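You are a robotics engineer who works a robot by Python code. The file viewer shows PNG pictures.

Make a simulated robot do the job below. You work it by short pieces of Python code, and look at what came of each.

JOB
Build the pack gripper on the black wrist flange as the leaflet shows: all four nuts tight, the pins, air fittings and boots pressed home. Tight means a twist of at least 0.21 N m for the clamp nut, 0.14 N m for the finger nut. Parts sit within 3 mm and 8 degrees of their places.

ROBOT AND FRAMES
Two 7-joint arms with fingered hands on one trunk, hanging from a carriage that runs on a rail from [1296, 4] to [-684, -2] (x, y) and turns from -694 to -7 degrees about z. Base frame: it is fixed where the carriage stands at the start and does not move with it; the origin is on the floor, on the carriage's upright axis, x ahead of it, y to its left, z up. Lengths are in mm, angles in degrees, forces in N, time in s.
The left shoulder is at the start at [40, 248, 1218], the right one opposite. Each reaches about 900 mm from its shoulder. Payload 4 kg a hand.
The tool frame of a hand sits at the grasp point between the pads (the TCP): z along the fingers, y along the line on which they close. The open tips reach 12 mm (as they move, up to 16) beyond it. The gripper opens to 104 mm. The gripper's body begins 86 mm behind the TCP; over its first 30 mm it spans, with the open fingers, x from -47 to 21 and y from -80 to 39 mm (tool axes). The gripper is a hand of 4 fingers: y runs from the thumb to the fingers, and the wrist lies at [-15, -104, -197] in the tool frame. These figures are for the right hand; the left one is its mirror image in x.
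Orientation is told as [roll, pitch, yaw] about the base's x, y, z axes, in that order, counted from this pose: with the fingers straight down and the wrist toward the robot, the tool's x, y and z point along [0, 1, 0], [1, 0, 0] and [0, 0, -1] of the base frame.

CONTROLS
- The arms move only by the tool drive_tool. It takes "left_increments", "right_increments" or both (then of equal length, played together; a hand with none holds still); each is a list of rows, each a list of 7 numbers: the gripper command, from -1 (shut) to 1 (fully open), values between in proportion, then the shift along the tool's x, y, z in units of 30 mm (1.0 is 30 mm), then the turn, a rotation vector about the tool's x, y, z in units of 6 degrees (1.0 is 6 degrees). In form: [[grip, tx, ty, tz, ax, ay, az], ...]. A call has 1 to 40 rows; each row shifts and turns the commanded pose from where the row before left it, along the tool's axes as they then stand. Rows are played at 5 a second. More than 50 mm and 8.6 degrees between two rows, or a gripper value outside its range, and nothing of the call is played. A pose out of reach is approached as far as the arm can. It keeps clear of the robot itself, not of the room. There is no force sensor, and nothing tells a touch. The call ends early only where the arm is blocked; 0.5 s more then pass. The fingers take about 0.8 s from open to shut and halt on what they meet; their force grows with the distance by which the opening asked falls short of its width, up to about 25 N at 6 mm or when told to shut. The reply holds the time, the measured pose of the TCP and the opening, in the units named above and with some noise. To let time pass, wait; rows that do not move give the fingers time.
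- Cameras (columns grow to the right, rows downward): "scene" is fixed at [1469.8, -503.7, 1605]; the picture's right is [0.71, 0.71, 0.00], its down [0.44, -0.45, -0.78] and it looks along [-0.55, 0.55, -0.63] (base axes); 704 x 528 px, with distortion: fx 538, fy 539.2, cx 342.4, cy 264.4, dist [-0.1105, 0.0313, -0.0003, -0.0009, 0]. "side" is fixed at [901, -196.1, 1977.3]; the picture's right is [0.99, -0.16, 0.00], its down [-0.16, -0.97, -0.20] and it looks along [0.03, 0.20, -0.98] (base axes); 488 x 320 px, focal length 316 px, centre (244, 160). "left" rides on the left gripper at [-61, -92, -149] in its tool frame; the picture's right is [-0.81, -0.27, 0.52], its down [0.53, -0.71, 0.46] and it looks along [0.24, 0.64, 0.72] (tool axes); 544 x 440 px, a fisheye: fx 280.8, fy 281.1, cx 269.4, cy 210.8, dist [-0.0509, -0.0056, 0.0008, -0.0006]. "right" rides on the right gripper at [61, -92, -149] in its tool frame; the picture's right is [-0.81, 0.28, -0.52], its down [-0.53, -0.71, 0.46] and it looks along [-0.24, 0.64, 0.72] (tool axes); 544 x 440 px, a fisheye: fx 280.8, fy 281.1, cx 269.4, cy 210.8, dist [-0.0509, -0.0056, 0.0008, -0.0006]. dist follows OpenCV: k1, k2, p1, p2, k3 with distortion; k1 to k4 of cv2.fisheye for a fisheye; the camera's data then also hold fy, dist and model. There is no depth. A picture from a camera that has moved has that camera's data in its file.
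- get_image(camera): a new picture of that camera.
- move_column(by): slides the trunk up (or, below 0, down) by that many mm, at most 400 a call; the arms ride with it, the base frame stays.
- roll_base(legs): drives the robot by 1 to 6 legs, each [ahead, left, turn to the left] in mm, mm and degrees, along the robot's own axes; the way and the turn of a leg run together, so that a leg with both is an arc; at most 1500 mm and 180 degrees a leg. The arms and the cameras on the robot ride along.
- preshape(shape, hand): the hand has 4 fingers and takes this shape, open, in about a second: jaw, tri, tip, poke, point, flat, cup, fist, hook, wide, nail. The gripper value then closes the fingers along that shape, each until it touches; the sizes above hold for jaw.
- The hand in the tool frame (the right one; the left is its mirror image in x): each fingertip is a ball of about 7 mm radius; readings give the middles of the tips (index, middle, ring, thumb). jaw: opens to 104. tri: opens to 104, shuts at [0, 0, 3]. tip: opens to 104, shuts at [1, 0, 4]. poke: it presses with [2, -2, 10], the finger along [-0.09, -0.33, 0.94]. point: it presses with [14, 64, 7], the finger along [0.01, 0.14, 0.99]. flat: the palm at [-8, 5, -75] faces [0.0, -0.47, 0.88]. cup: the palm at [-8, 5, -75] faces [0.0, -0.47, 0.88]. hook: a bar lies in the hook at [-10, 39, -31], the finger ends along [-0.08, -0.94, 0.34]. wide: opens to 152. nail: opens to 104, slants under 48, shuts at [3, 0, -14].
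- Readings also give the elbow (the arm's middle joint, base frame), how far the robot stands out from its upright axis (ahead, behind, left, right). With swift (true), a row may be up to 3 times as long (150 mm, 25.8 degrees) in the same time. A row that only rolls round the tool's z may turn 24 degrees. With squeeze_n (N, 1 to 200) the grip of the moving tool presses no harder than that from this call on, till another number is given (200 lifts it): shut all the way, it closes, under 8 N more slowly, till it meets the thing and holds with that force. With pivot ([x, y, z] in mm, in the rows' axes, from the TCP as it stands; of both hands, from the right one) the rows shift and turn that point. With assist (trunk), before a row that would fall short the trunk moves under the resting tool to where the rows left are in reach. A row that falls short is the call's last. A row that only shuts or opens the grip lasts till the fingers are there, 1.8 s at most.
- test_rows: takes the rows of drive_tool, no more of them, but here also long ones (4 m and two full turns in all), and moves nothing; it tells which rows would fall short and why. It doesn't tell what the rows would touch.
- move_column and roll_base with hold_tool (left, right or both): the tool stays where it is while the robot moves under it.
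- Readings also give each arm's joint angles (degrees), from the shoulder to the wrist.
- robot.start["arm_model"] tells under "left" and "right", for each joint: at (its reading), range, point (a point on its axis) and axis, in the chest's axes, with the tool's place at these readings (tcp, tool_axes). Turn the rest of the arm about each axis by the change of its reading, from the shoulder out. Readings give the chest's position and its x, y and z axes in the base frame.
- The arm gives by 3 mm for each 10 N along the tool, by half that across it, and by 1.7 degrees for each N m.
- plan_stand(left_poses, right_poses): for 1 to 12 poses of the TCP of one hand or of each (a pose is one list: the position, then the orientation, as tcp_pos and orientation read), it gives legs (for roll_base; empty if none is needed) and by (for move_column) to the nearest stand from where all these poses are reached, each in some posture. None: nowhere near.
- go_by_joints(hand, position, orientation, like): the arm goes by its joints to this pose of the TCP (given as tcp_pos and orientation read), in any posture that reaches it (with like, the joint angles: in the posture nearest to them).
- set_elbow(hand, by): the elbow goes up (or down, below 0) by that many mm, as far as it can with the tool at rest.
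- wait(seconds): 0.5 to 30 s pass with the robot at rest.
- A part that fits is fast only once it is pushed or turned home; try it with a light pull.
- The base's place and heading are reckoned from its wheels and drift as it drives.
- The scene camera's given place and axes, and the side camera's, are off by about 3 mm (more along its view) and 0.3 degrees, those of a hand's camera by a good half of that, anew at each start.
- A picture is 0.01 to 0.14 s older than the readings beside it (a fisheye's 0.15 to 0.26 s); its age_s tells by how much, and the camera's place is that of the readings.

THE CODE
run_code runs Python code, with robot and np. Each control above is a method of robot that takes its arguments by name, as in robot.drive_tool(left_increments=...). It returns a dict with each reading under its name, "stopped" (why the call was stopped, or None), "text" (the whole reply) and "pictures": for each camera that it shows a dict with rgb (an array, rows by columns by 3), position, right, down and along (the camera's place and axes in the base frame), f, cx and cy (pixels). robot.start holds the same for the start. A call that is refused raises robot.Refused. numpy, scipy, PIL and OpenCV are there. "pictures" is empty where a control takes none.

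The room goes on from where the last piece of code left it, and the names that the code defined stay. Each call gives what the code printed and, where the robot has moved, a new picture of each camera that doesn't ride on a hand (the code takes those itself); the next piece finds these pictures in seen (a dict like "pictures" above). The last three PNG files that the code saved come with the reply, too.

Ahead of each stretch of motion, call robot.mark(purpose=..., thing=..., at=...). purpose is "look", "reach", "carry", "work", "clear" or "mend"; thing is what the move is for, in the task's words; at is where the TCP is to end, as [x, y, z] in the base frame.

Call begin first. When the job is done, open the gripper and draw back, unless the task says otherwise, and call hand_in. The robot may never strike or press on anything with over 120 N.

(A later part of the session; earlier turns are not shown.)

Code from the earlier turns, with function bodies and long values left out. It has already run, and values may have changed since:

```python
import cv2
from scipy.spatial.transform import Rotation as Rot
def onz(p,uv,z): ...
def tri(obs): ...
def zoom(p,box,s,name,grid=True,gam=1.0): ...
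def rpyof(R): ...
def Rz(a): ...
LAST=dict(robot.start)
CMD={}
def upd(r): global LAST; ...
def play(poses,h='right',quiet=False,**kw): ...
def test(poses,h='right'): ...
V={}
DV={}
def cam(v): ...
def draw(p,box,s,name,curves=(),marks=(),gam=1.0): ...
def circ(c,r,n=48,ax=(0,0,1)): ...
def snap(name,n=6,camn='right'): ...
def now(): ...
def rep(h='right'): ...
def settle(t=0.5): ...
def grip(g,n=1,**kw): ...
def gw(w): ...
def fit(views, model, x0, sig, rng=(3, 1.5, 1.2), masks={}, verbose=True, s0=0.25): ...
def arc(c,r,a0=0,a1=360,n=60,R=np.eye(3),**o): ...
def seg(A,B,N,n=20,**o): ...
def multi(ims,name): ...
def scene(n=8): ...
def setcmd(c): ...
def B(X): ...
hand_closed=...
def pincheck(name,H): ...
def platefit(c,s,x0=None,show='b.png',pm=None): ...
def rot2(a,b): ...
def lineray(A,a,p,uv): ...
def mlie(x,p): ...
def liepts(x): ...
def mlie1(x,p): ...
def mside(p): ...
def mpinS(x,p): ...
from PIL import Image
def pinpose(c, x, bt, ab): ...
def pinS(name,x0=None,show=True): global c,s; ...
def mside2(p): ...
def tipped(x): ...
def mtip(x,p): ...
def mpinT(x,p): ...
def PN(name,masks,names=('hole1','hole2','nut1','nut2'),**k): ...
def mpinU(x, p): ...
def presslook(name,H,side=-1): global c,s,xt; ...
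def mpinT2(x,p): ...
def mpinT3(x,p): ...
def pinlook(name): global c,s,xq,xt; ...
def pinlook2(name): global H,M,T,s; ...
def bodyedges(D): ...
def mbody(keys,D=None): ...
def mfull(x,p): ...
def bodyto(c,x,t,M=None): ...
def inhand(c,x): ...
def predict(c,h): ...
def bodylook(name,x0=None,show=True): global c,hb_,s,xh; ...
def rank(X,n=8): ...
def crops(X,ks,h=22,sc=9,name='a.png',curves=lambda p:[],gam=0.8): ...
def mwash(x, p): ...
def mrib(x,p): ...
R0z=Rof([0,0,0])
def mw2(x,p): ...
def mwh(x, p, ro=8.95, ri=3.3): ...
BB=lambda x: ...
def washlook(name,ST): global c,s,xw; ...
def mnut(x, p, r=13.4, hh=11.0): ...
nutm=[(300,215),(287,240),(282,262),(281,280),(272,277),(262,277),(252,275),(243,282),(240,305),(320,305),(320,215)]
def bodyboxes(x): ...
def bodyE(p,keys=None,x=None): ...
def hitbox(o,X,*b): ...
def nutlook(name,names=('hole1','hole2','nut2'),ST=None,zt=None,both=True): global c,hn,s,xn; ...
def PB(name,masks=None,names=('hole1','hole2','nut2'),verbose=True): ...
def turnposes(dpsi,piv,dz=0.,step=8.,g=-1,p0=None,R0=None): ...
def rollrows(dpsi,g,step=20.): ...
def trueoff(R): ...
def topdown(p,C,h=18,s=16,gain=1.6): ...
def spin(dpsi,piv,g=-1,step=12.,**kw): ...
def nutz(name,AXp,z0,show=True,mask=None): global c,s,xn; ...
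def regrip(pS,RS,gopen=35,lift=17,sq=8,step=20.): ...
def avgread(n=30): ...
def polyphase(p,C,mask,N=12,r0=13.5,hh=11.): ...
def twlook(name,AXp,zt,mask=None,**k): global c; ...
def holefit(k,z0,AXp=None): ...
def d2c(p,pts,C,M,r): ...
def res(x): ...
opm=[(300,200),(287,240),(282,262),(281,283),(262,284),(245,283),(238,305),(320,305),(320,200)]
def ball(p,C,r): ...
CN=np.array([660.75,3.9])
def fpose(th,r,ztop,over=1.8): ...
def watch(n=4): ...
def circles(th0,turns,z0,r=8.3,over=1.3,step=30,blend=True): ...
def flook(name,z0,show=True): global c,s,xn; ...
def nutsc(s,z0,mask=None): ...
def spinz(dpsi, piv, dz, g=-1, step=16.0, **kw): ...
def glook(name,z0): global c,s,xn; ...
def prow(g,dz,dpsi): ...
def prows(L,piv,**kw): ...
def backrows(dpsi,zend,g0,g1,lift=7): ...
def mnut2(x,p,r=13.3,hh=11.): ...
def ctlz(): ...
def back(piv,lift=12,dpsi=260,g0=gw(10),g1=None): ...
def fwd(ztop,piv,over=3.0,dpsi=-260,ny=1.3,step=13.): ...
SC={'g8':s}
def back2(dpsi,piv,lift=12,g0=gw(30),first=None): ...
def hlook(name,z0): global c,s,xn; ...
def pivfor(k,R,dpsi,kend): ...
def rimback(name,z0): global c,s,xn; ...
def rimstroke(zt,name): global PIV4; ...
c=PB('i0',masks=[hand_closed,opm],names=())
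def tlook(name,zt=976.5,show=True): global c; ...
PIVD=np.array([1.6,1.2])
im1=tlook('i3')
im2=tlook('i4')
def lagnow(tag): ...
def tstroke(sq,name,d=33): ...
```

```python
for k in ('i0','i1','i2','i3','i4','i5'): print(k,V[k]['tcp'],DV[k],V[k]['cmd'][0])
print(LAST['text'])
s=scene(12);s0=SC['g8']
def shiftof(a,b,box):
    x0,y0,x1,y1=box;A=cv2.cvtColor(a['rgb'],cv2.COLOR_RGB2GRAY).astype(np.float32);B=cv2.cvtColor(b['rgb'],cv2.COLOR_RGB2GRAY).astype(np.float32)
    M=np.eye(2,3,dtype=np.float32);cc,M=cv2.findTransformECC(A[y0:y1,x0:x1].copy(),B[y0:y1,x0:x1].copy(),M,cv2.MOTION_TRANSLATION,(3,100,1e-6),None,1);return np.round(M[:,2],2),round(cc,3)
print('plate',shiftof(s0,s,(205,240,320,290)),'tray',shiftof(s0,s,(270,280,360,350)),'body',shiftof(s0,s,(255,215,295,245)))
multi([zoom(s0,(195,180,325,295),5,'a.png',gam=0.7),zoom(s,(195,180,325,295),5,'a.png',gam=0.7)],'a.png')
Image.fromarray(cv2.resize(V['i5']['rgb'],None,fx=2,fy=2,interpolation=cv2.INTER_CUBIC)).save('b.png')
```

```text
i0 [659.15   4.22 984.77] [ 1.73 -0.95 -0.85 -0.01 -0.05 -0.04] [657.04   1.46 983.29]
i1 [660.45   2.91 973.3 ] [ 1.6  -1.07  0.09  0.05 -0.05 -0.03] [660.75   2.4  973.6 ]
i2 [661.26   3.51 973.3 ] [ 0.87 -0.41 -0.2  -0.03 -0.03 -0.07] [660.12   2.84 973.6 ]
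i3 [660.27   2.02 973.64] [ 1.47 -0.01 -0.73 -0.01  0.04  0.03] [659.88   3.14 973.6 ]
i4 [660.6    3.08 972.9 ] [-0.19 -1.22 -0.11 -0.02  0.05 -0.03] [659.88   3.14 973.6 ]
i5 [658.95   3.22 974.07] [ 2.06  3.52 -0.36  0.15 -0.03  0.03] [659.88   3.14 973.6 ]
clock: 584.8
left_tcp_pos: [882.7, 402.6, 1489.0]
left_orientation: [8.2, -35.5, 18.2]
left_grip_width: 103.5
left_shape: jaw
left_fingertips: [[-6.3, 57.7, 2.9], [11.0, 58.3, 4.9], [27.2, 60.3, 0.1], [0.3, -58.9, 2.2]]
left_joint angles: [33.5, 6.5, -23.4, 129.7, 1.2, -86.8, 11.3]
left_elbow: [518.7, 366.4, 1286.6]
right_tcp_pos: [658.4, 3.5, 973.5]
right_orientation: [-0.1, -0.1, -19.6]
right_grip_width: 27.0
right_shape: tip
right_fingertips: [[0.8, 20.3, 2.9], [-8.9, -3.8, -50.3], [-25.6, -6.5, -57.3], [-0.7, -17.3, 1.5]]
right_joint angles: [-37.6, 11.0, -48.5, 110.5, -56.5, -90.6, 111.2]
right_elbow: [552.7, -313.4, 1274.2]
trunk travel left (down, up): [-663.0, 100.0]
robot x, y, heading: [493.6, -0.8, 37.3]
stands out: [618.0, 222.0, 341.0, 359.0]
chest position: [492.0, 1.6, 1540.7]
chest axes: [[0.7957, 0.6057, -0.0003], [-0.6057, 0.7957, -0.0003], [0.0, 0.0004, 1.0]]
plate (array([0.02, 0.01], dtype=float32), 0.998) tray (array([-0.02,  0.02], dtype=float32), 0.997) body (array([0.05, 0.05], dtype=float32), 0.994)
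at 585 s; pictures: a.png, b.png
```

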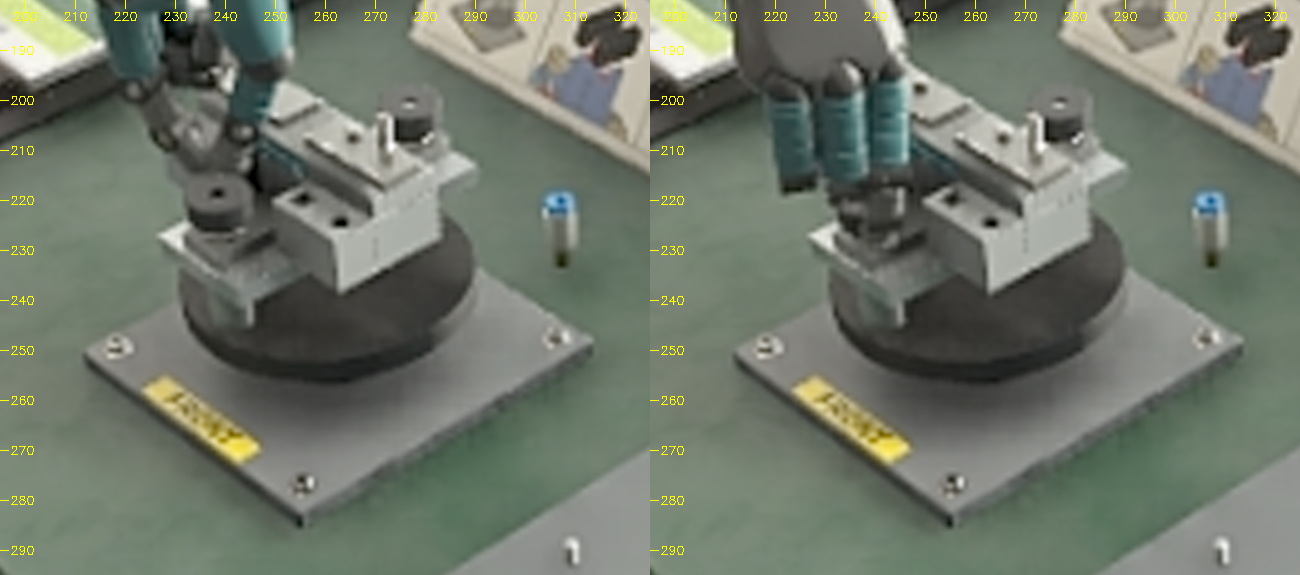

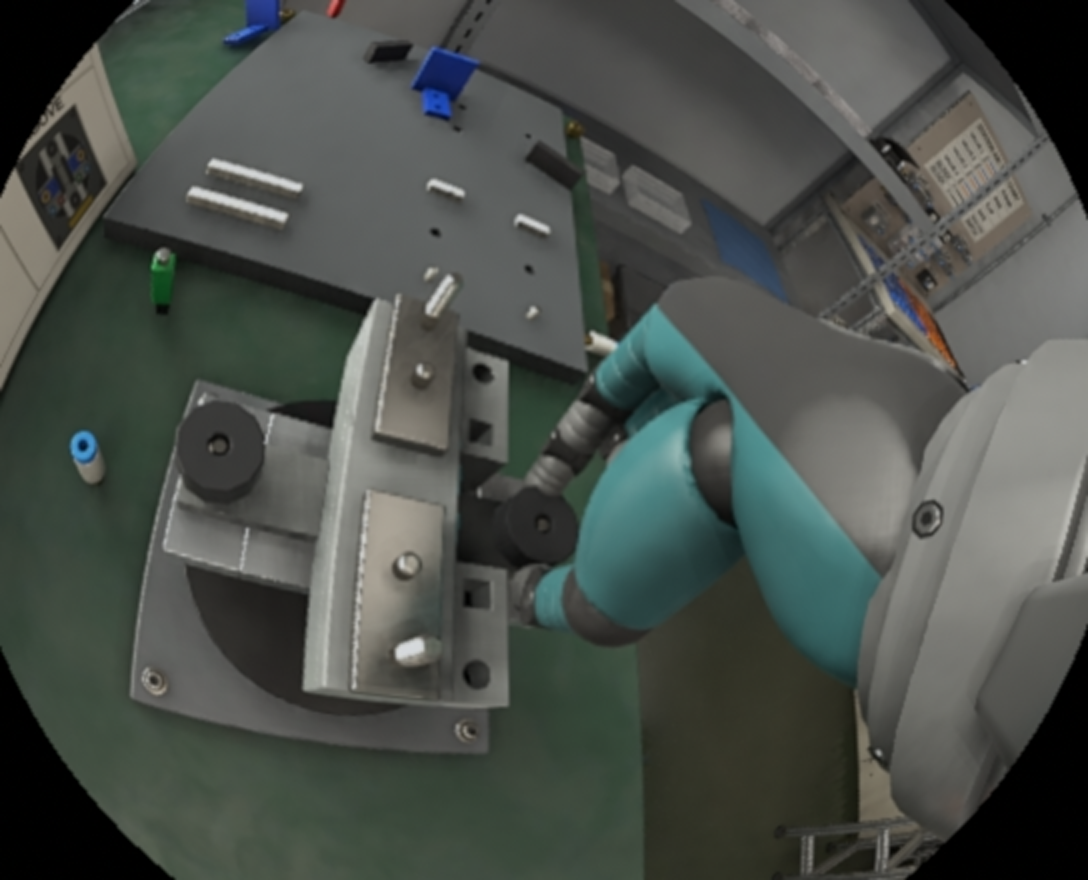

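```python
settle(1.0);lagnow('rest');im=tlook('i6');print(DV['i6'],V['i6']['tcp'],c['tcp']);print('phase',polyphase(c,[CN[0],CN[1]+0.1,976.5],opm))
multi([im,topdown(c,np.r_[CN,976.5],gain=2,s=14)],'a.png')
```

```text
rest lag(tool axes) [-0.05 -0.09 -0.22] tips [-0.1, 20.8, 4.0] [-0.5, -17.3, 3.5] w 26.3 pos [ 0.11 -1.04 -0.48]
i6 phase (np.float64(29.6), np.float64(0.144)) psi -19.8 read-ctl [ 0.23 -0.26  0.38] nut in tool [ 1.93 -0.03 -3.6 ] tips [-0.1, 20.8, 4.0] [-0.5, -17.3, 3.5] w 26.3 lag [-0.1  -0.02  0.22]
[ 1.19 -1.53 -1.18  0.   -0.02 -0.02] [658.94   3.6  974.08] [660.13   2.07 972.9 ]
phase (np.float64(0.2), np.float64(0.133))
at 586 s; pictures: scene, side, a.png
```

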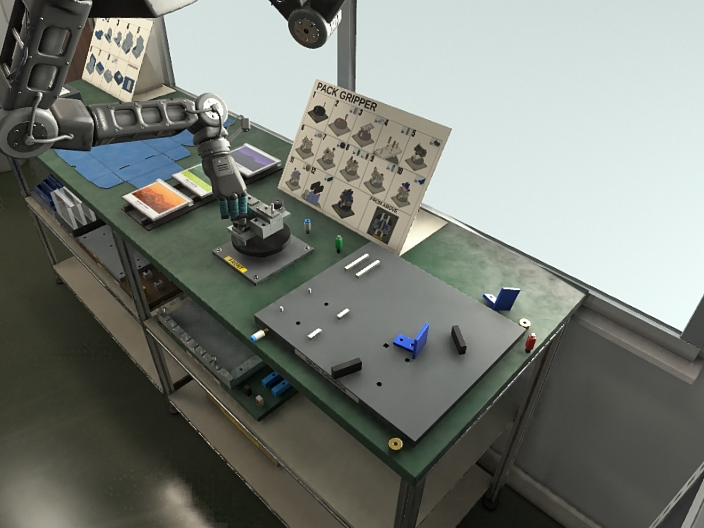

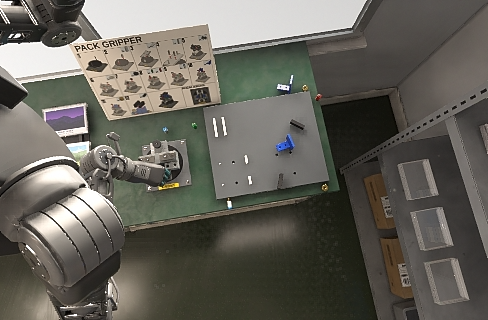

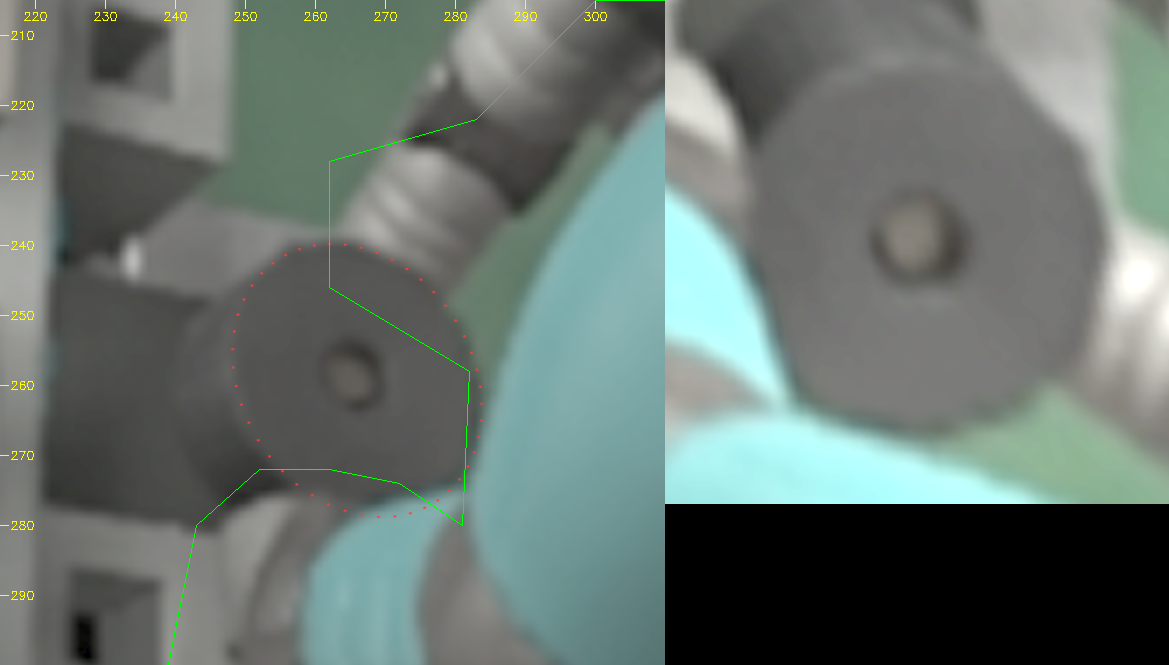

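```python
robot.mark(purpose='reach',thing='front clamp nut',at=[660.7,3.4,1003.])
prows([(gw(31),4,0),(gw(34),11,6),(gw(40),11,6),(gw(44),4,3)],PIVD,squeeze_n=22)
upd(robot.preshape(shape='tri',hand='right'));CMD['right'][2]=1.0
prows([(gw(33),0,4),(gw(33),0,8),(gw(33),0,8),(gw(33),0,8)],PIVD);rep()
ps=rollrows(291-rpyof(CMD['right'][1])[2],gw(33),step=20);test(ps)
```

```text
t 589.4 tcp [ 660.56    2.9  1003.97] rpy [ 0.09 -0.23 23.13] err [-0.52  0.61  0.37] [ 0.17 -0.17  0.13] w 36.2 q [-34.9, 32.3, -57.0, 123.4, -52.2, -74.5, 87.5] Lelb [518.7, 366.4, 1286.6] chest z 1541.1
  tips [[8.0, 23.6, 2.9], [-8.2, 23.8, 4.8], [-25.9, -7.0, -56.3], [0.7, -26.4, 2.5]]
every row is in reach
right fingertips at the last pose, as now bent (base frame): [[676.0, -16.0, 999.0], [660.0, -23.0, 999.0], [634.0, 1.0, 1059.0], [651.0, 27.0, 1000.0]]
at 589 s; pictures: scene, side
```

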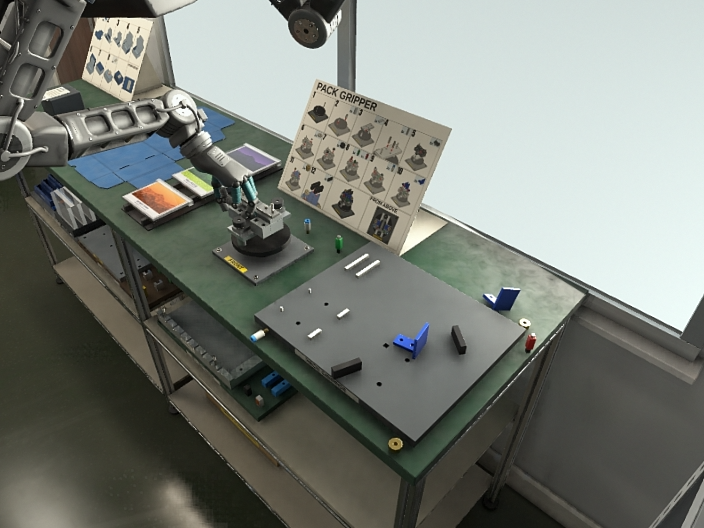

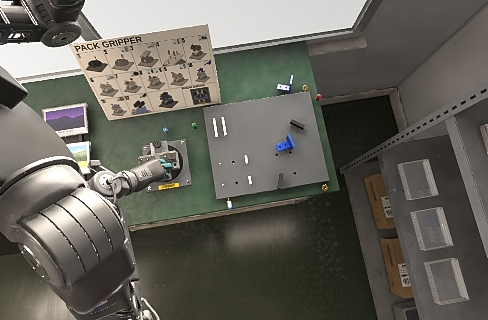

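```python
d=290-rpyof(CMD['right'][1])[2];n=int(np.ceil(d/20))+1;st=np.ones(n);st[0]=st[-1]=0.5
prows([(gw(30),0,x) for x in d*st/st.sum()],PIVD);settle(0.8);rep();print(LAST['right_elbow'])
snap('j0',8);c=PB('j0',masks=[hand_closed,opm],names=())
print('nut in tool',c['R'].T@(np.r_[CN,976.4]-c['tcp']),'phase',polyphase(c,[CN[0],CN[1]+0.1,976.4],opm))
draw(c,(120,150,360,400),4,'a.png',[circ(np.r_[CN,976.4],13.3)],gam=0.6);
```

```text
t 593.9 tcp [ 659.62    5.48 1003.51] rpy [  0.2   -0.26 -69.77] err [-0.03  0.67 -0.09] [-0.18 -0.28  0.24] w 31.9 q [54.6, 10.9, -124.8, 109.8, 66.2, -97.6, -136.2] Lelb [518.6, 368.1, 1286.1] chest z 1541.1
  tips [[8.8, 22.2, 4.2], [-8.8, 22.7, 4.3], [-24.5, -7.4, -54.8], [-0.2, -22.9, 3.2]]
[901.2, -50.1, 1340.2]
j0 dv [-0.09 -2.23 -0.47 -0.05  0.06 -0.02] sd [0.06 0.11 0.17] edges 290 0.19 pts {} tcp [ 659.53    3.26 1003.04] rpy [  0.13  -0.29 -69.79]
nut in tool [ 1.31 -0.31 26.64] phase (np.float64(2.1), np.float64(0.129))
at 594 s; pictures: scene, side, a.png
```

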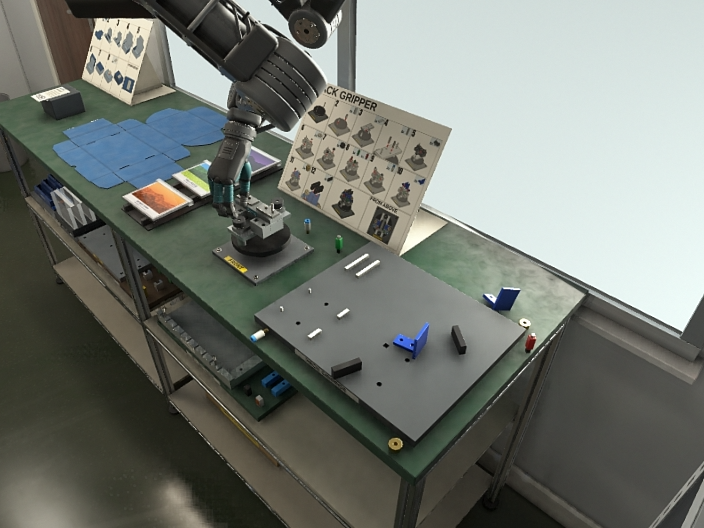

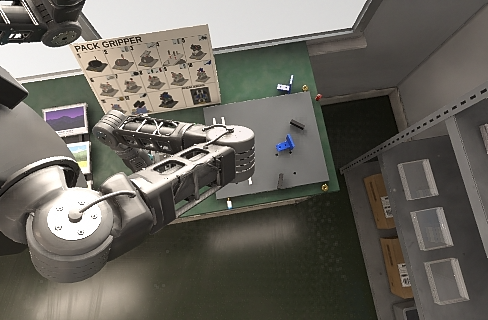

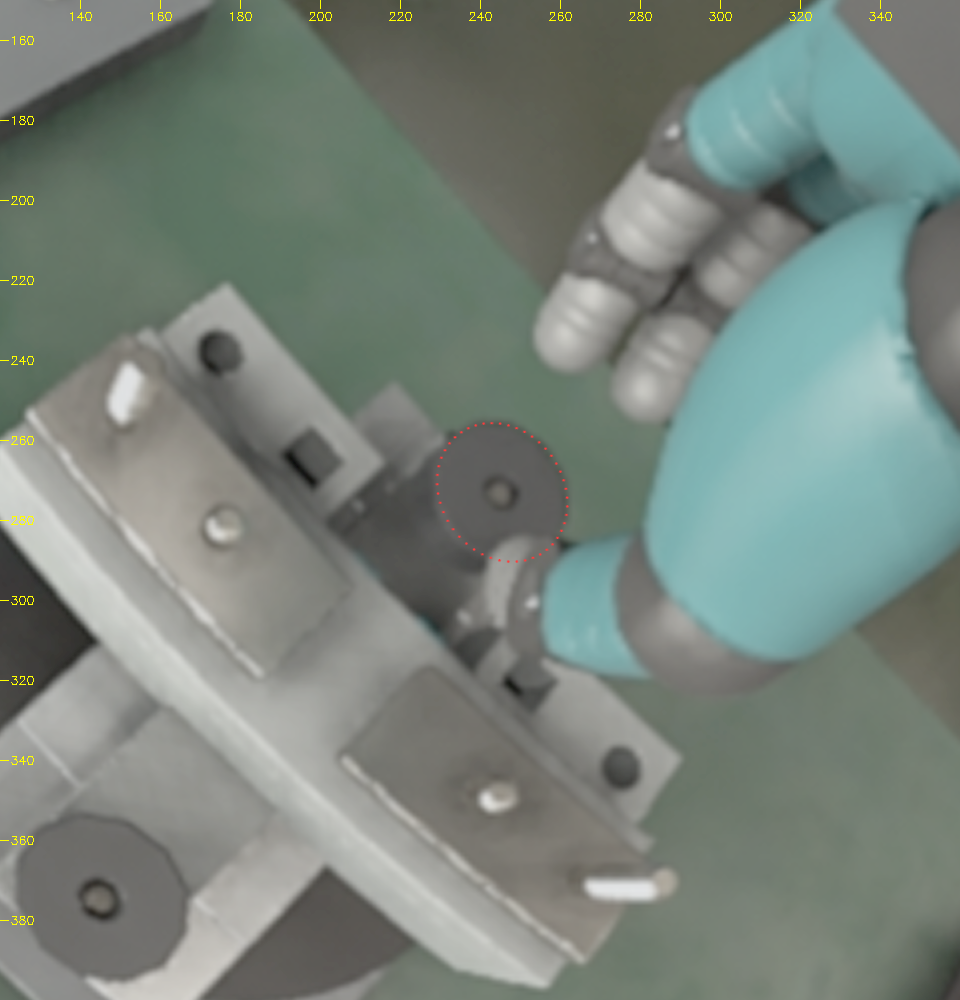

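```python
setcmd(c);Rt=Rz(290)@R0z;pt=np.r_[CN,974.0]-Rt@np.array([0,-1.6,0])
robot.mark(purpose='work',thing='front clamp nut',at=[float(v) for v in pt])
play([(pt+[0,0,21],Rt,gw(30)),(pt+[0,0,11],Rt,gw(30)),(pt+[0,0,4],Rt,gw(30)),(pt,Rt,gw(30))],quiet=True);settle();lagnow('down')
snap('j1',6);c=PB('j1',masks=[hand_closed,opm],names=(),verbose=False);nt=c['R'].T@(np.r_[CN,976.4]-c['tcp']);print('nut in tool',nt,'phase',polyphase(c,[CN[0],CN[1]+0.1,976.4],opm))
im0=draw(c,(205,200,320,330),5,'a.png',[circ(np.r_[CN,976.4],13.3)],gam=0.6)
if abs(nt[0])<2 and nt[2]<-1.5:
    grip(-1,2,squeeze_n=22);settle(0.8);lagnow('gripped');snap('j2',6);c=PB('j2',masks=[hand_closed,opm],names=(),verbose=False);nt=c['R'].T@(np.r_[CN,976.4]-c['tcp']);print('nut in tool',nt,'phase',polyphase(c,[CN[0],CN[1]+0.1,976.4],nutm))
    multi([im0,draw(c,(205,200,320,330),5,'a.png',[circ(np.r_[CN,976.4],13.3)],gam=0.6)],'a.png')
```

```text
down lag(tool axes) [0.29 0.11 0.05] tips [8.8, 22.2, 4.2] [0.0, -22.8, 1.9] w 31.9 pos [ 0.09 -2.71 -1.52]
nut in tool [ 0.18 -1.86 -1.45] phase (np.float64(2.3), np.float64(0.083))
at 596 s; pictures: scene, side, a.png
```

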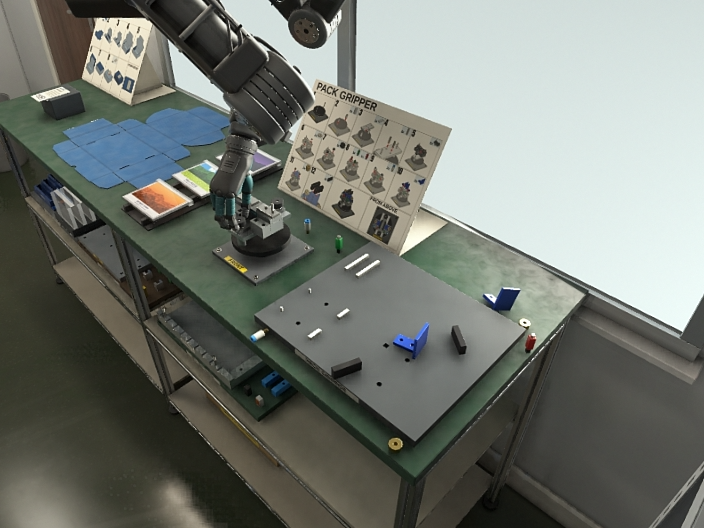

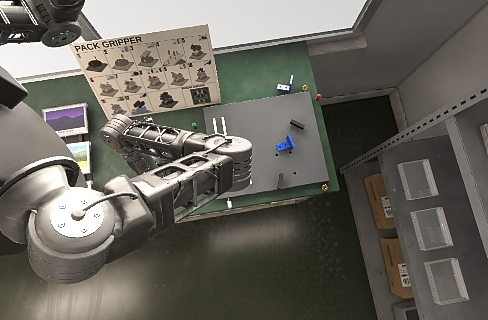

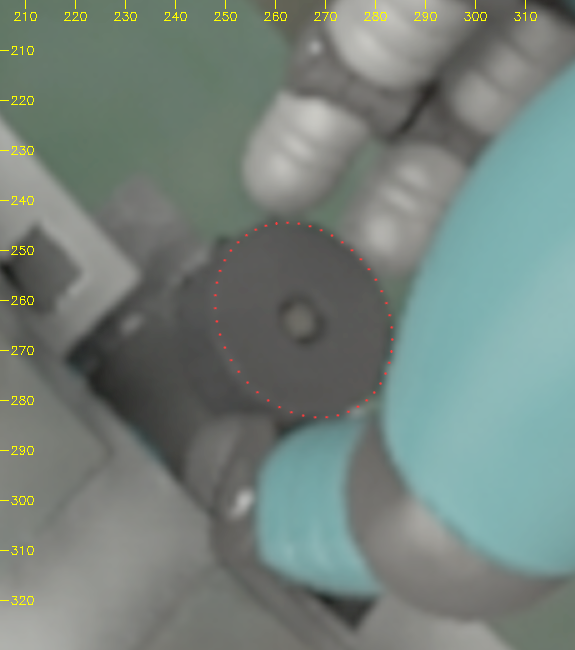

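```python
grip(-1,2,squeeze_n=22);settle(0.8);lagnow('gripped')
snap('j2',6);c=PB('j2',masks=[hand_closed,opm],names=(),verbose=False);nt=c['R'].T@(np.r_[CN,976.4]-c['tcp']);print('nut in tool',nt,'phase',polyphase(c,[CN[0],CN[1]+0.1,976.4],nutm))
im0=draw(c,(205,200,320,330),5,'a.png',[circ(np.r_[CN,976.4],13.3)],gam=0.6)
PIVE=np.array([0,-1.6])+[-0.5,1.8]
if nt[2]<-1:
    spinz(-36,PIVE,0,step=6.);lagnow('turned');settle(0.8);lagnow('rest')
    snap('j3',6);c=PB('j3',masks=[hand_closed,opm],names=(),verbose=False);nt=c['R'].T@(np.r_[CN,976.4]-c['tcp']);print('nut in tool',nt,'phase',polyphase(c,[CN[0],CN[1]+0.1,976.4],nutm))
    multi([im0,draw(c,(205,200,320,330),5,'a.png',[circ(np.r_[CN,976.4],13.3)],gam=0.6)],'a.png')
    multi([topdown(cam('j2'),np.r_[CN,976.4],gain=2,s=14),topdown(c,np.r_[CN,976.4],gain=2,s=14)],'b.png')
```

```text
gripped lag(tool axes) [0.02 0.05 0.15] tips [8.9, 16.5, 4.5] [0.9, -17.4, 2.1] w 18.9 pos [ 0.12 -2.74 -0.22]
nut in tool [ 0.33 -1.79 -2.5 ] phase (np.float64(4.3), np.float64(0.161))
turned lag(tool axes) [0.18 0.03 0.03] tips [8.8, 14.2, 3.1] [-5.6, -16.1, 2.5] w 16.2 pos [-1.51 -1.83 -1.08]
rest lag(tool axes) [ 0.2  -0.15 -0.22] tips [9.4, 15.1, 3.3] [-3.2, -15.5, 1.8] w 15.5 pos [-2.28 -1.11  0.36]
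nut in tool [ 1.15 -2.38 -3.07] phase (np.float64(2.8), np.float64(0.157))
at 600 s; pictures: scene, side, a.png, b.png
```

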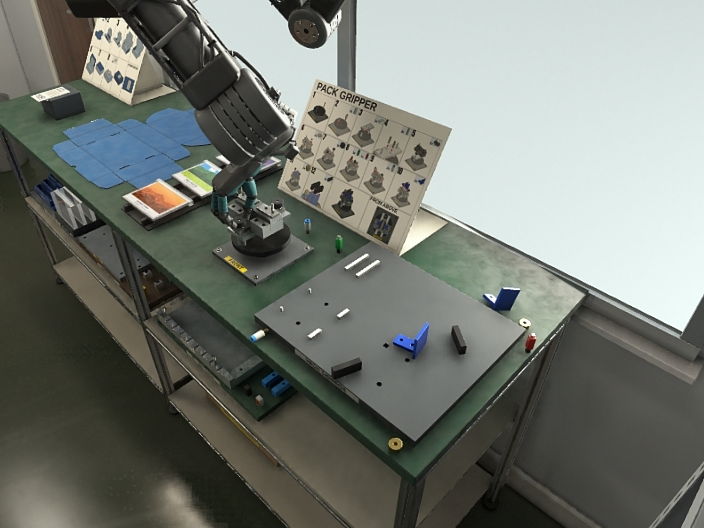

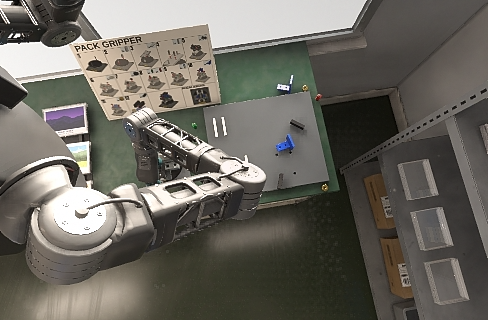

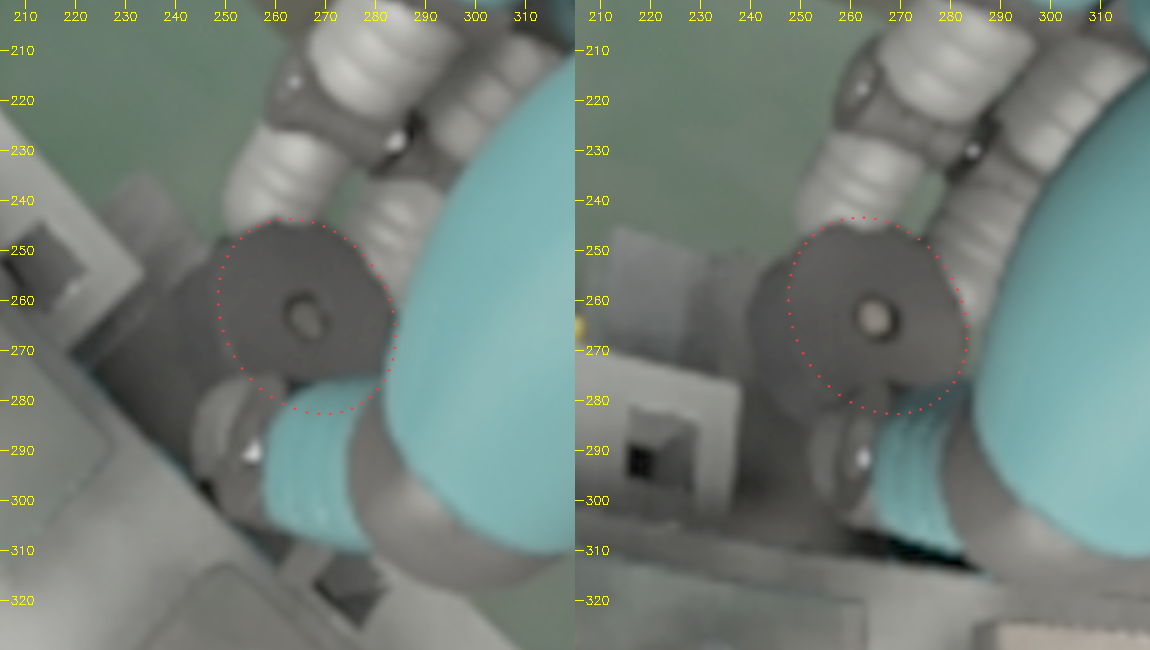

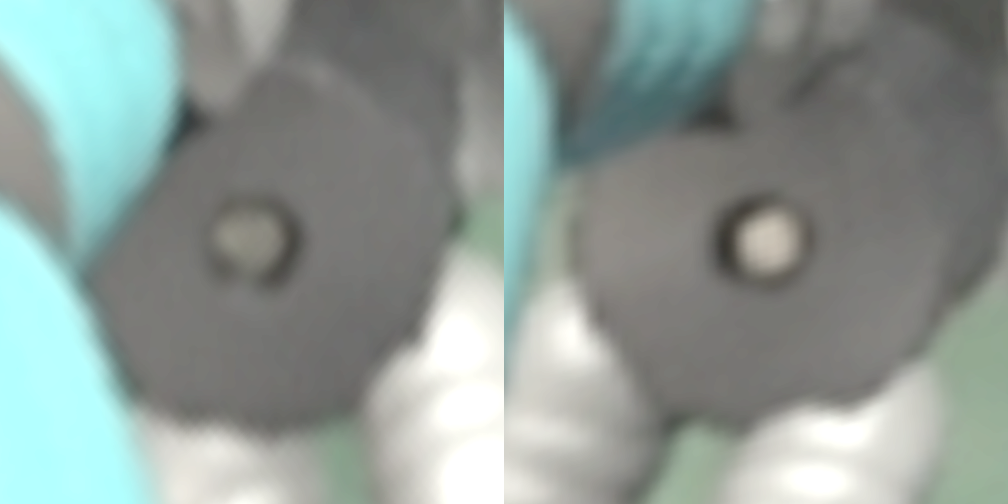

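```python
def jl(name,mask=nutm):
    global c
    snap(name,6);c=PB(name,masks=[hand_closed,opm],names=(),verbose=False);nt=c['R'].T@(np.r_[CN,976.4]-c['tcp']);print('   ',name,'psi %.1f'%(rpyof(c['R'])[2]%360),'nut in tool',nt,'phase',polyphase(c,[CN[0],CN[1]+0.1,976.4],mask))
grip(gw(28),1);settle(0.8);lagnow('open');jl('j4',opm)
prows([(gw(28),0,9),(gw(28),0,18),(gw(28),0,9),(-1,0,0),(-1,0,0)],PIVE);settle();lagnow('gripped');jl('j5')
spinz(-19,PIVE,0,step=6.);lagnow('turned');settle();lagnow('rest');jl('j6')
multi([topdown(cam(k),np.r_[CN,976.4],gain=2,s=12) for k in('j4','j5','j6')],'b.png')
```

```text
open lag(tool axes) [ 0.41 -0.06  0.37] tips [8.9, 21.1, 4.4] [-0.2, -21.4, 3.4] w 27.9 pos [-0.19 -1.32 -0.61]
    j4 psi 253.6 nut in tool [-0.08 -2.42 -2.24] phase (np.float64(2.4), np.float64(0.107))
gripped lag(tool axes) [ 0.07 -0.06  0.26] tips [8.4, 14.2, 2.9] [0.1, -17.0, 3.6] w 18.4 pos [ 0.47 -2.58 -1.96]
    j5 psi 289.7 nut in tool [-0.45 -1.75 -2.63] phase (np.float64(4.4), np.float64(0.072))
turned lag(tool axes) [ 0.07  0.24 -0.16] tips [10.0, 11.7, 3.4] [-3.8, -15.8, 2.3] w 15.4 pos [ 1.24 -2.62 -1.33]
rest lag(tool axes) [ 0.2   0.24 -0.17] tips [10.2, 12.8, 3.2] [-3.8, -15.8, 2.3] w 16.4 pos [ 1.16 -3.34 -1.03]
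    j6 psi 271.1 nut in tool [-0.86 -1.62 -3.36] phase (np.float64(22.1), np.float64(0.041))
at 606 s; pictures: scene, side, b.png
```

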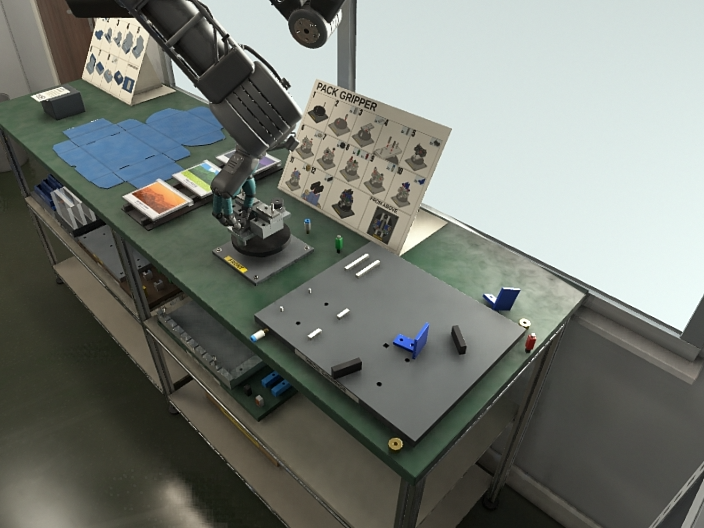

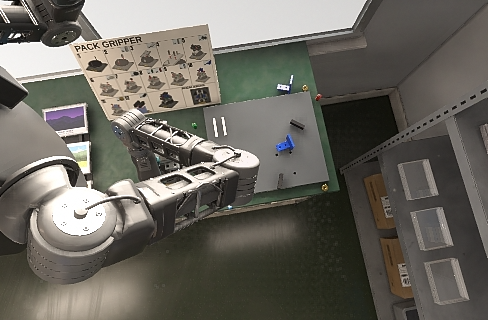

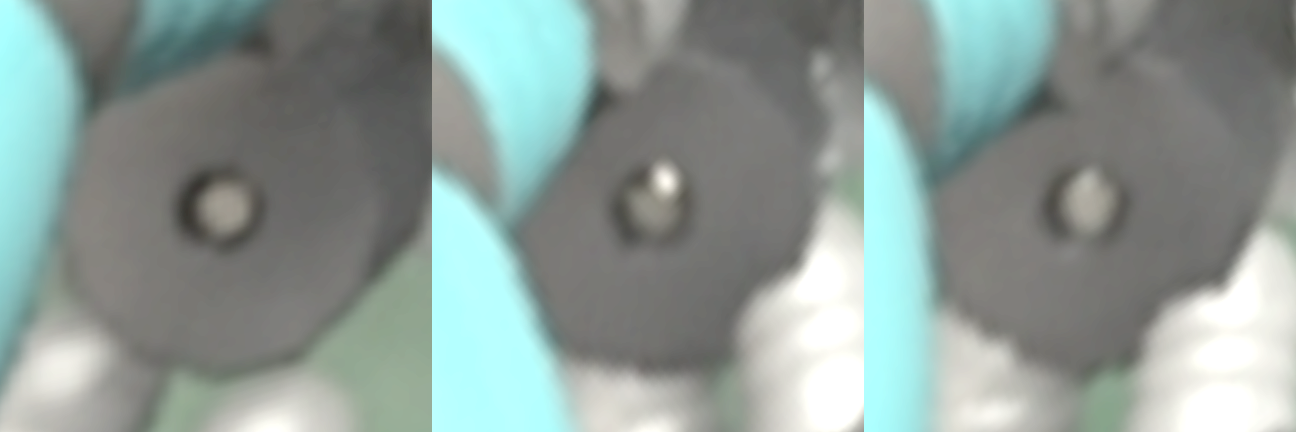

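```python
spinz(-7,PIVE,0,step=5.);lagnow('turned');settle();lagnow('rest')
grip(gw(28),1);settle(1.0);lagnow('open');jl('j7',opm)
multi([topdown(cam(k),np.r_[CN,976.4],gain=2,s=12) for k in('j1','j4','j7')],'b.png')
```

```text
turned lag(tool axes) [-0.02  0.17 -0.07] tips [10.2, 12.8, 3.2] [-2.8, -16.1, 2.9] w 15.7 pos [ 0.79 -2.41  0.34]
rest lag(tool axes) [-0.03  0.13 -0.07] tips [10.2, 12.8, 3.2] [-2.8, -16.1, 2.9] w 15.6 pos [ 0.42 -2.17  0.3 ]
open lag(tool axes) [0.26 0.06 0.25] tips [8.5, 21.4, 4.2] [-0.2, -21.6, 2.0] w 29.4 pos [-0.05 -1.06 -1.63]
    j7 psi 263.7 nut in tool [ 0.21 -2.78 -1.68] phase (np.float64(27.3), np.float64(0.063))
at 610 s; pictures: scene, side, b.png
```

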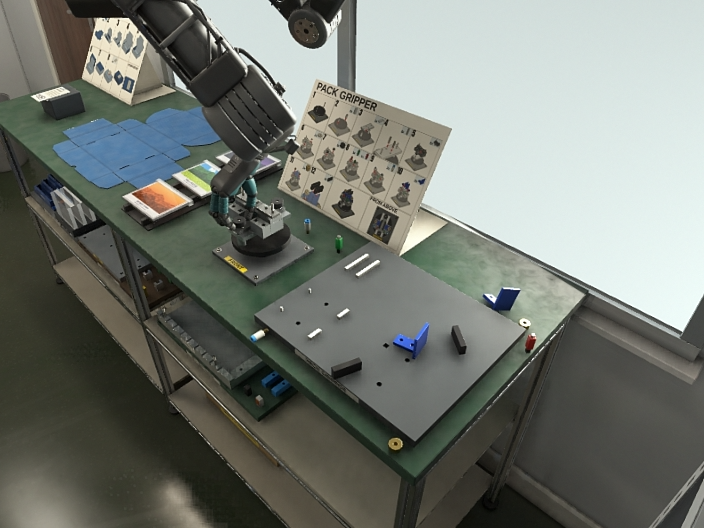

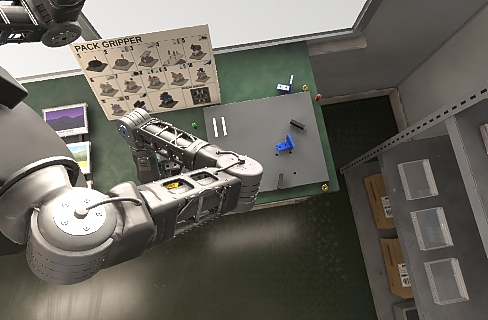

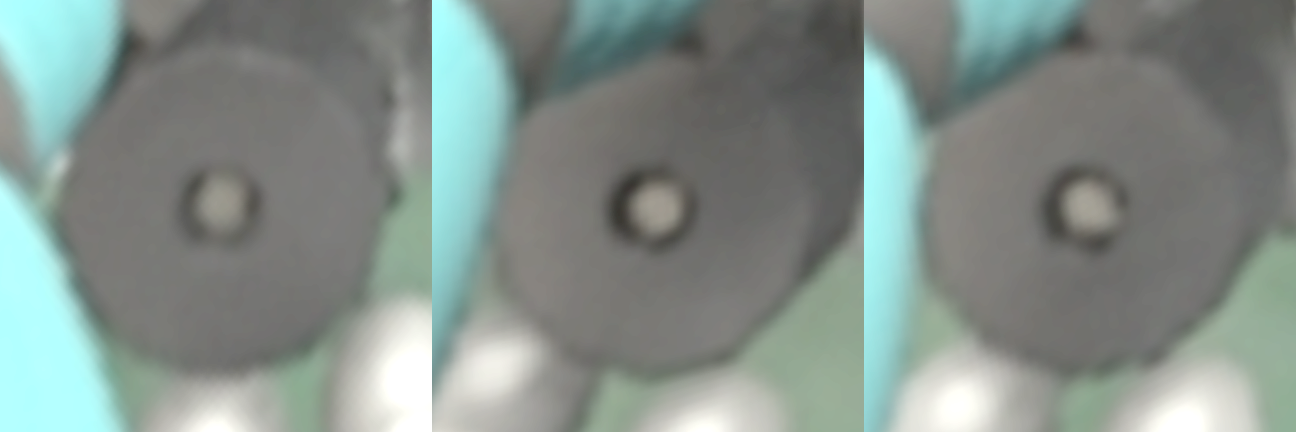

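```python
prows([(gw(27),0,8),(gw(27),0,14),(gw(27),0,6),(gw(22),-1.6,0),(-1,0,0),(-1,0,0)],PIVE,squeeze_n=200);settle();lagnow('gripped');jl('j8')
spinz(-20,PIVE,0,step=7.);lagnow('turned');spinz(-20,PIVE,0,step=7.);lagnow('turned');settle();lagnow('rest');jl('j9')
grip(gw(27),1);settle(1.0);lagnow('open');jl('j10',opm)
multi([topdown(cam(k),np.r_[CN,976.4],gain=2,s=12) for k in('j7','j9','j10')],'b.png')
```

```text
gripped lag(tool axes) [0.26 0.11 0.16] tips [10.0, 15.0, 3.0] [1.3, -14.7, 1.5] w 19.5 pos [ 0.11 -3.63 -0.96]
    j8 psi 291.9 nut in tool [ 0.52 -0.91 -4.32] phase (np.float64(3.5), np.float64(0.077))
turned lag(tool axes) [ 0.13  0.13 -0.02] tips [9.8, 14.5, 2.8] [-4.1, -13.9, 2.3] w 18.2 pos [ 0.96 -4.17 -0.25]
turned lag(tool axes) [ 0.25  0.29 -0.5 ] tips [8.8, 12.6, 2.7] [-5.3, -14.2, 2.4] w 16.9 pos [ 1.44 -2.82  0.2 ]
rest lag(tool axes) [ 0.29  0.24 -0.55] tips [8.5, 13.7, 3.3] [-2.3, -13.6, 1.9] w 17.2 pos [ 1.2  -2.81  0.21]
    j9 psi 252.5 nut in tool [-2.54 -0.81 -4.77] phase (np.float64(16.1), np.float64(0.018))
open lag(tool axes) [0.43 0.04 0.08] tips [9.0, 19.9, 3.5] [0.0, -22.3, 2.7] w 27.5 pos [-0.44 -1.91 -2.08]
    j10 psi 251.9 nut in tool [-0.21 -2.92 -3.34] phase (np.float64(17.8), np.float64(0.103))
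at 618 s; pictures: scene, side, b.png
```

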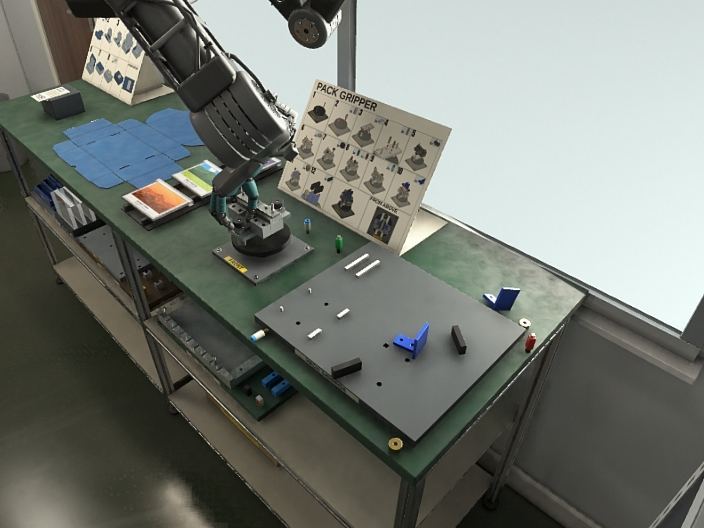

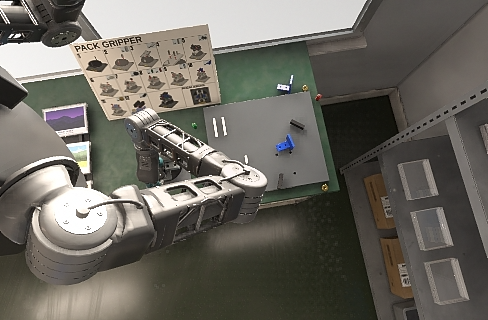

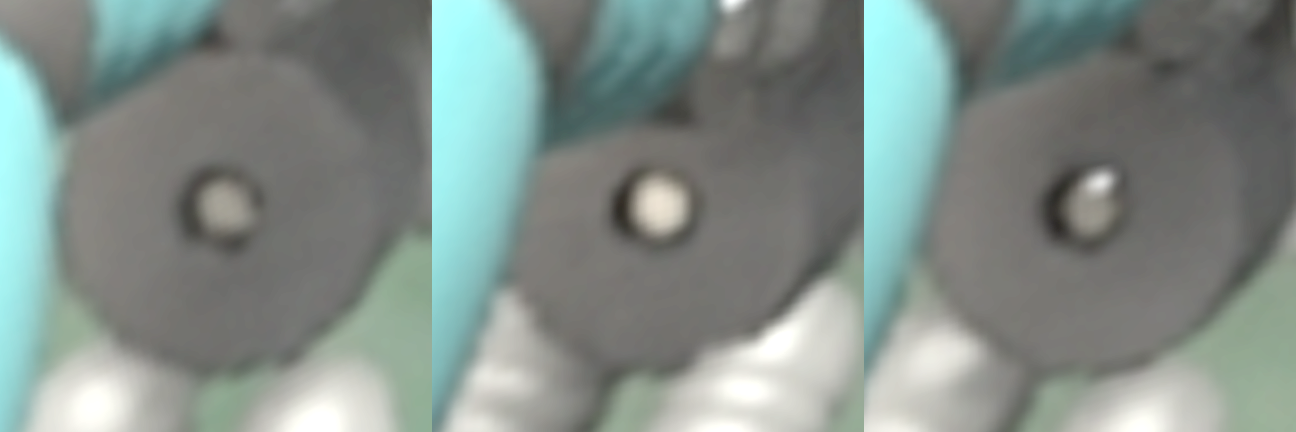

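```python
G0=np.array([780,182,882.]);rk=rank(G0,14)
for r_ in rk: print(r_)
crops(G0,[r_[1] for r_ in rk[:8]],h=30,sc=5,name='a.png',gam=0.7)
```

```text
(165, 'p2', array([181., 378.]), array([91., 76.]))
(183, 'p3', array([176., 371.]), array([97., 77.]))
(226, 'p1', array([160., 371.]), array([89., 80.]))
(233, 'r6', array([286., 155.]), array([-76.,  36.]))
(242, 'r7', array([277., 164.]), array([-76.,  39.]))
(247, 'r5', array([272., 172.]), array([-78.,  40.]))
(251, 'r2', array([273., 178.]), array([-49.,  41.]))
(251, 'r3', array([272., 178.]), array([-48.,  41.]))
(256, 'b2', array([ 49., 106.]), array([-36.,  42.]))
(261, 'j6', array([ 22., 382.]), array([-124.,   66.]))
(264, 'j7', array([ 40., 411.]), array([-117.,   66.]))
(274, 'b3', array([ 50., 126.]), array([-36.,  46.]))
(278, 'm1', array([182., 108.]), array([-74.,  40.]))
(293, 'n15', array([134., 178.]), array([171.,  55.]))
at 618 s; pictures: a.png
```

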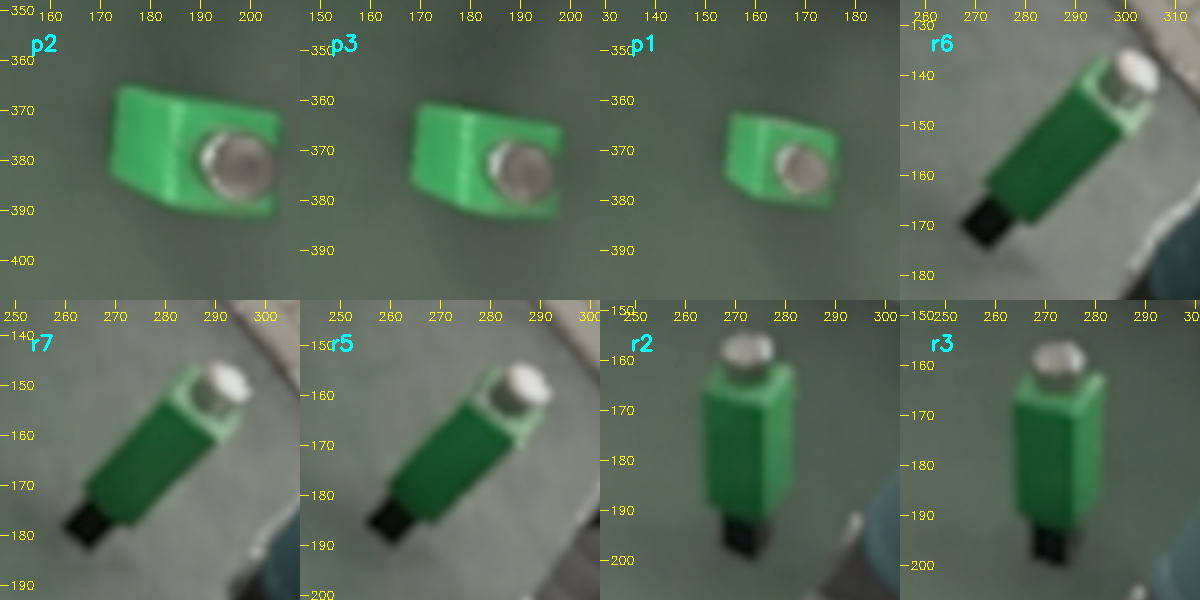

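```python
def boxe(p,C,M,h,vis=None,top=True,bot=True,vert=True,tv=(0.12,0.88),n=8,crease=True,**o):
    # edges of a box (centre C, axes M, half sizes h) seen from p; vis: fixed visibility (camera place in box axes)
    C=np.array(C,float);h=np.array(h,float);v=M.T@(p['position']-C) if vis is None else vis;out=[]
    for ax in range(3):
        i,j=[k for k in range(3) if k!=ax]
        for si in(1,-1):
            for sj in(1,-1):
                fi=si*v[i]>h[i]+0.06*np.linalg.norm(v);fj=sj*v[j]>h[j]+0.06*np.linalg.norm(v)
                if not(fi or fj) or (fi and fj and not crease): continue
                if ax==2 and not vert: continue
                if ax!=2 and ((sj==1 and not top) or (sj==-1 and not bot)): continue
                A=np.zeros(3);A[i]=si*h[i];A[j]=sj*h[j];B=A.copy();t0,t1=tv if ax==2 else (0.15,0.85)
                A[ax]=-h[ax]+2*h[ax]*t0;B[ax]=-h[ax]+2*h[ax]*t1;e=np.zeros(3);e[ax]=1
                N=np.cross(e,v-A);N/=np.linalg.norm(N);N*=np.sign(N[i]*si+N[j]*sj+1e-9)
                out.append(seg(C+M@A,C+M@B,M@N,n,**o))
    return out
ZT=860.3
def msens_dims(x,p):
    M=Rz(x[2]);a,b,pg,zp,zb,zc,rc=x[3:10];vis=Rz(msens_dims.y0).T@(p['position']-msens_dims.c0)
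    L=boxe(p,[x[0],x[1],ZT+(zp+zb)/2],M,[a,b,(zb-zp)/2],vis=vis,thr=3)
    if vis[2]/np.linalg.norm(vis)<0.8: L+=boxe(p,[x[0],x[1],ZT+zp/2],M,[pg,pg,zp/2],vis=vis,top=False,tv=(0.1,0.55),n=5,crease=False,pol=1,thr=3)
    L.append(arc([x[0],x[1],ZT+zc],rc,0,360,20,thr=4));return L
ks=['p2','p3','p1','r6','r7','r5','r2','r3','b2','j6','n15','m1','i5','g1']
# first the top of the plug by triangulation
Xt=tri([(cam('p2'),(197.5,380.8)),(cam('r6'),(302.5,139.3)),(cam('r2'),(271.5,157.2))]);print(Xt)
Xt=Xt[0] if isinstance(Xt,tuple) else Xt
p=cam('p2');A=onz(p,(184,368),Xt[2]-5);B=onz(p,(182.5,388),Xt[2]-5);print(A,B,np.degrees(np.arctan2(*(B-A)[1::-1])))
```

```text
(array([781.35, 179.49, 906.89]), [array([0.5, 1.5]), array([ 0.3, -0.4]), array([1. , 0.6])])
[785.8  187.27 901.89] [775.17 184.24 901.89] -164.10369527577518
at 618 s; pictures: none, as the robot has not moved
```

```python
ks=['r6','r7','r5','r2','r3','b2','m1','n15','p2','p3','p1','j6']
print({k:(k in DV,V[k]['stand']) for k in ks})
ks=[k for k in ks if k in DV]
x0=[781.3,180,15,5.7,5.7,3.8,10,41,46.5,3.6];msens_dims.y0=15;msens_dims.c0=np.array([781.3,180,885])
xg=fit([cam(k) for k in ks],msens_dims,x0,[3,3,8,1,1,1,3,3,3,1],rng=(3,2,1.3,1.0))
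crops(np.array([781,180,884.]),ks[:12],h=30,sc=5,name='a.png',gam=0.7,curves=lambda p:[q[0] for q in msens_dims(xg,p)])
```

```text
{'r6': (True, 1), 'r7': (False, 1), 'r5': (True, 1), 'r2': (True, 1), 'r3': (False, 1), 'b2': (True, 1), 'm1': (True, 1), 'n15': (True, 1), 'p2': (True, 1), 'p3': (True, 1), 'p1': (True, 1), 'j6': (True, 1)}
fit [781.22 179.67  16.11   5.84   5.44   3.36  12.51  39.71  46.31   3.75] sd [0.04 0.04 0.51 0.05 0.05 0.07 0.15 0.09 0.09 0.05] n [2, 8, 8, 8, 7, 8, 8, 5, 5, 5, 20, 7, 8, 8, 7, 3, 8, 8, 5, 5, 5, 20, 4, 8, 7, 8, 5, 3, 8, 8, 8, 4, 5, 4, 5, 20, 4, 8, 7, 3, 6, 3, 7, 8, 8, 5, 4, 5, 5, 19, 8, 8, 7, 5, 5, 8, 8, 5, 5, 5, 20, 2, 8, 3, 5, 8, 8, 8, 7, 8, 16, 6, 8, 7, 0, 6, 0, 0, 14, 8, 8, 5, 8, 3, 8, 8, 16, 4, 8, 8, 6, 6, 8, 8, 20, 0, 0, 0, 0, 0, 1, 0, 0, 1, 0] med|r| [0.86, 0.47, 0.27, 0.37, 0.64, 0.47, 0.03, 0.48, 0.03, 0.62, 0.15, 0.38, 0.2, 0.31, 0.3, 0.57, 0.54, 0.15, 0.63, 0.11, 0.68, 0.27, 0.91, 0.24, 0.19, 0.21, 0.41, 0.42, 0.12, 0.24, 0.21, 0.59, 0.64, 0.1, 0.06, 0.22, 0.62, 0.26, 0.4, 0.93, 0.09, 0.24, 0.26, 0.27, 0.51, 0.16, 0.31, 0.5, 0.03, 0.39, 0.21, 0.18, 0.39, 0.53, 0.55, 0.1, 0.42, 0.39, 0.49, 0.04, 0.39, 0.78, 0.16, 0.62, 0.12, 0.37, 0.34, 0.47, 0.57, 0.51, 0.49, 0.09, 0.42, 0.55, None, 1.03, None, None, 0.44, 0.31, 0.09, 0.8, 0.37, 0.56, 0.34, 0.45, 0.36, 0.09, 0.04, 0.55, 0.66, 0.26, 0.06, 0.13, 0.21, None, None, None, None, None, 0.78, None, None, 0.89, None]
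at 618 s; pictures: a.png
```

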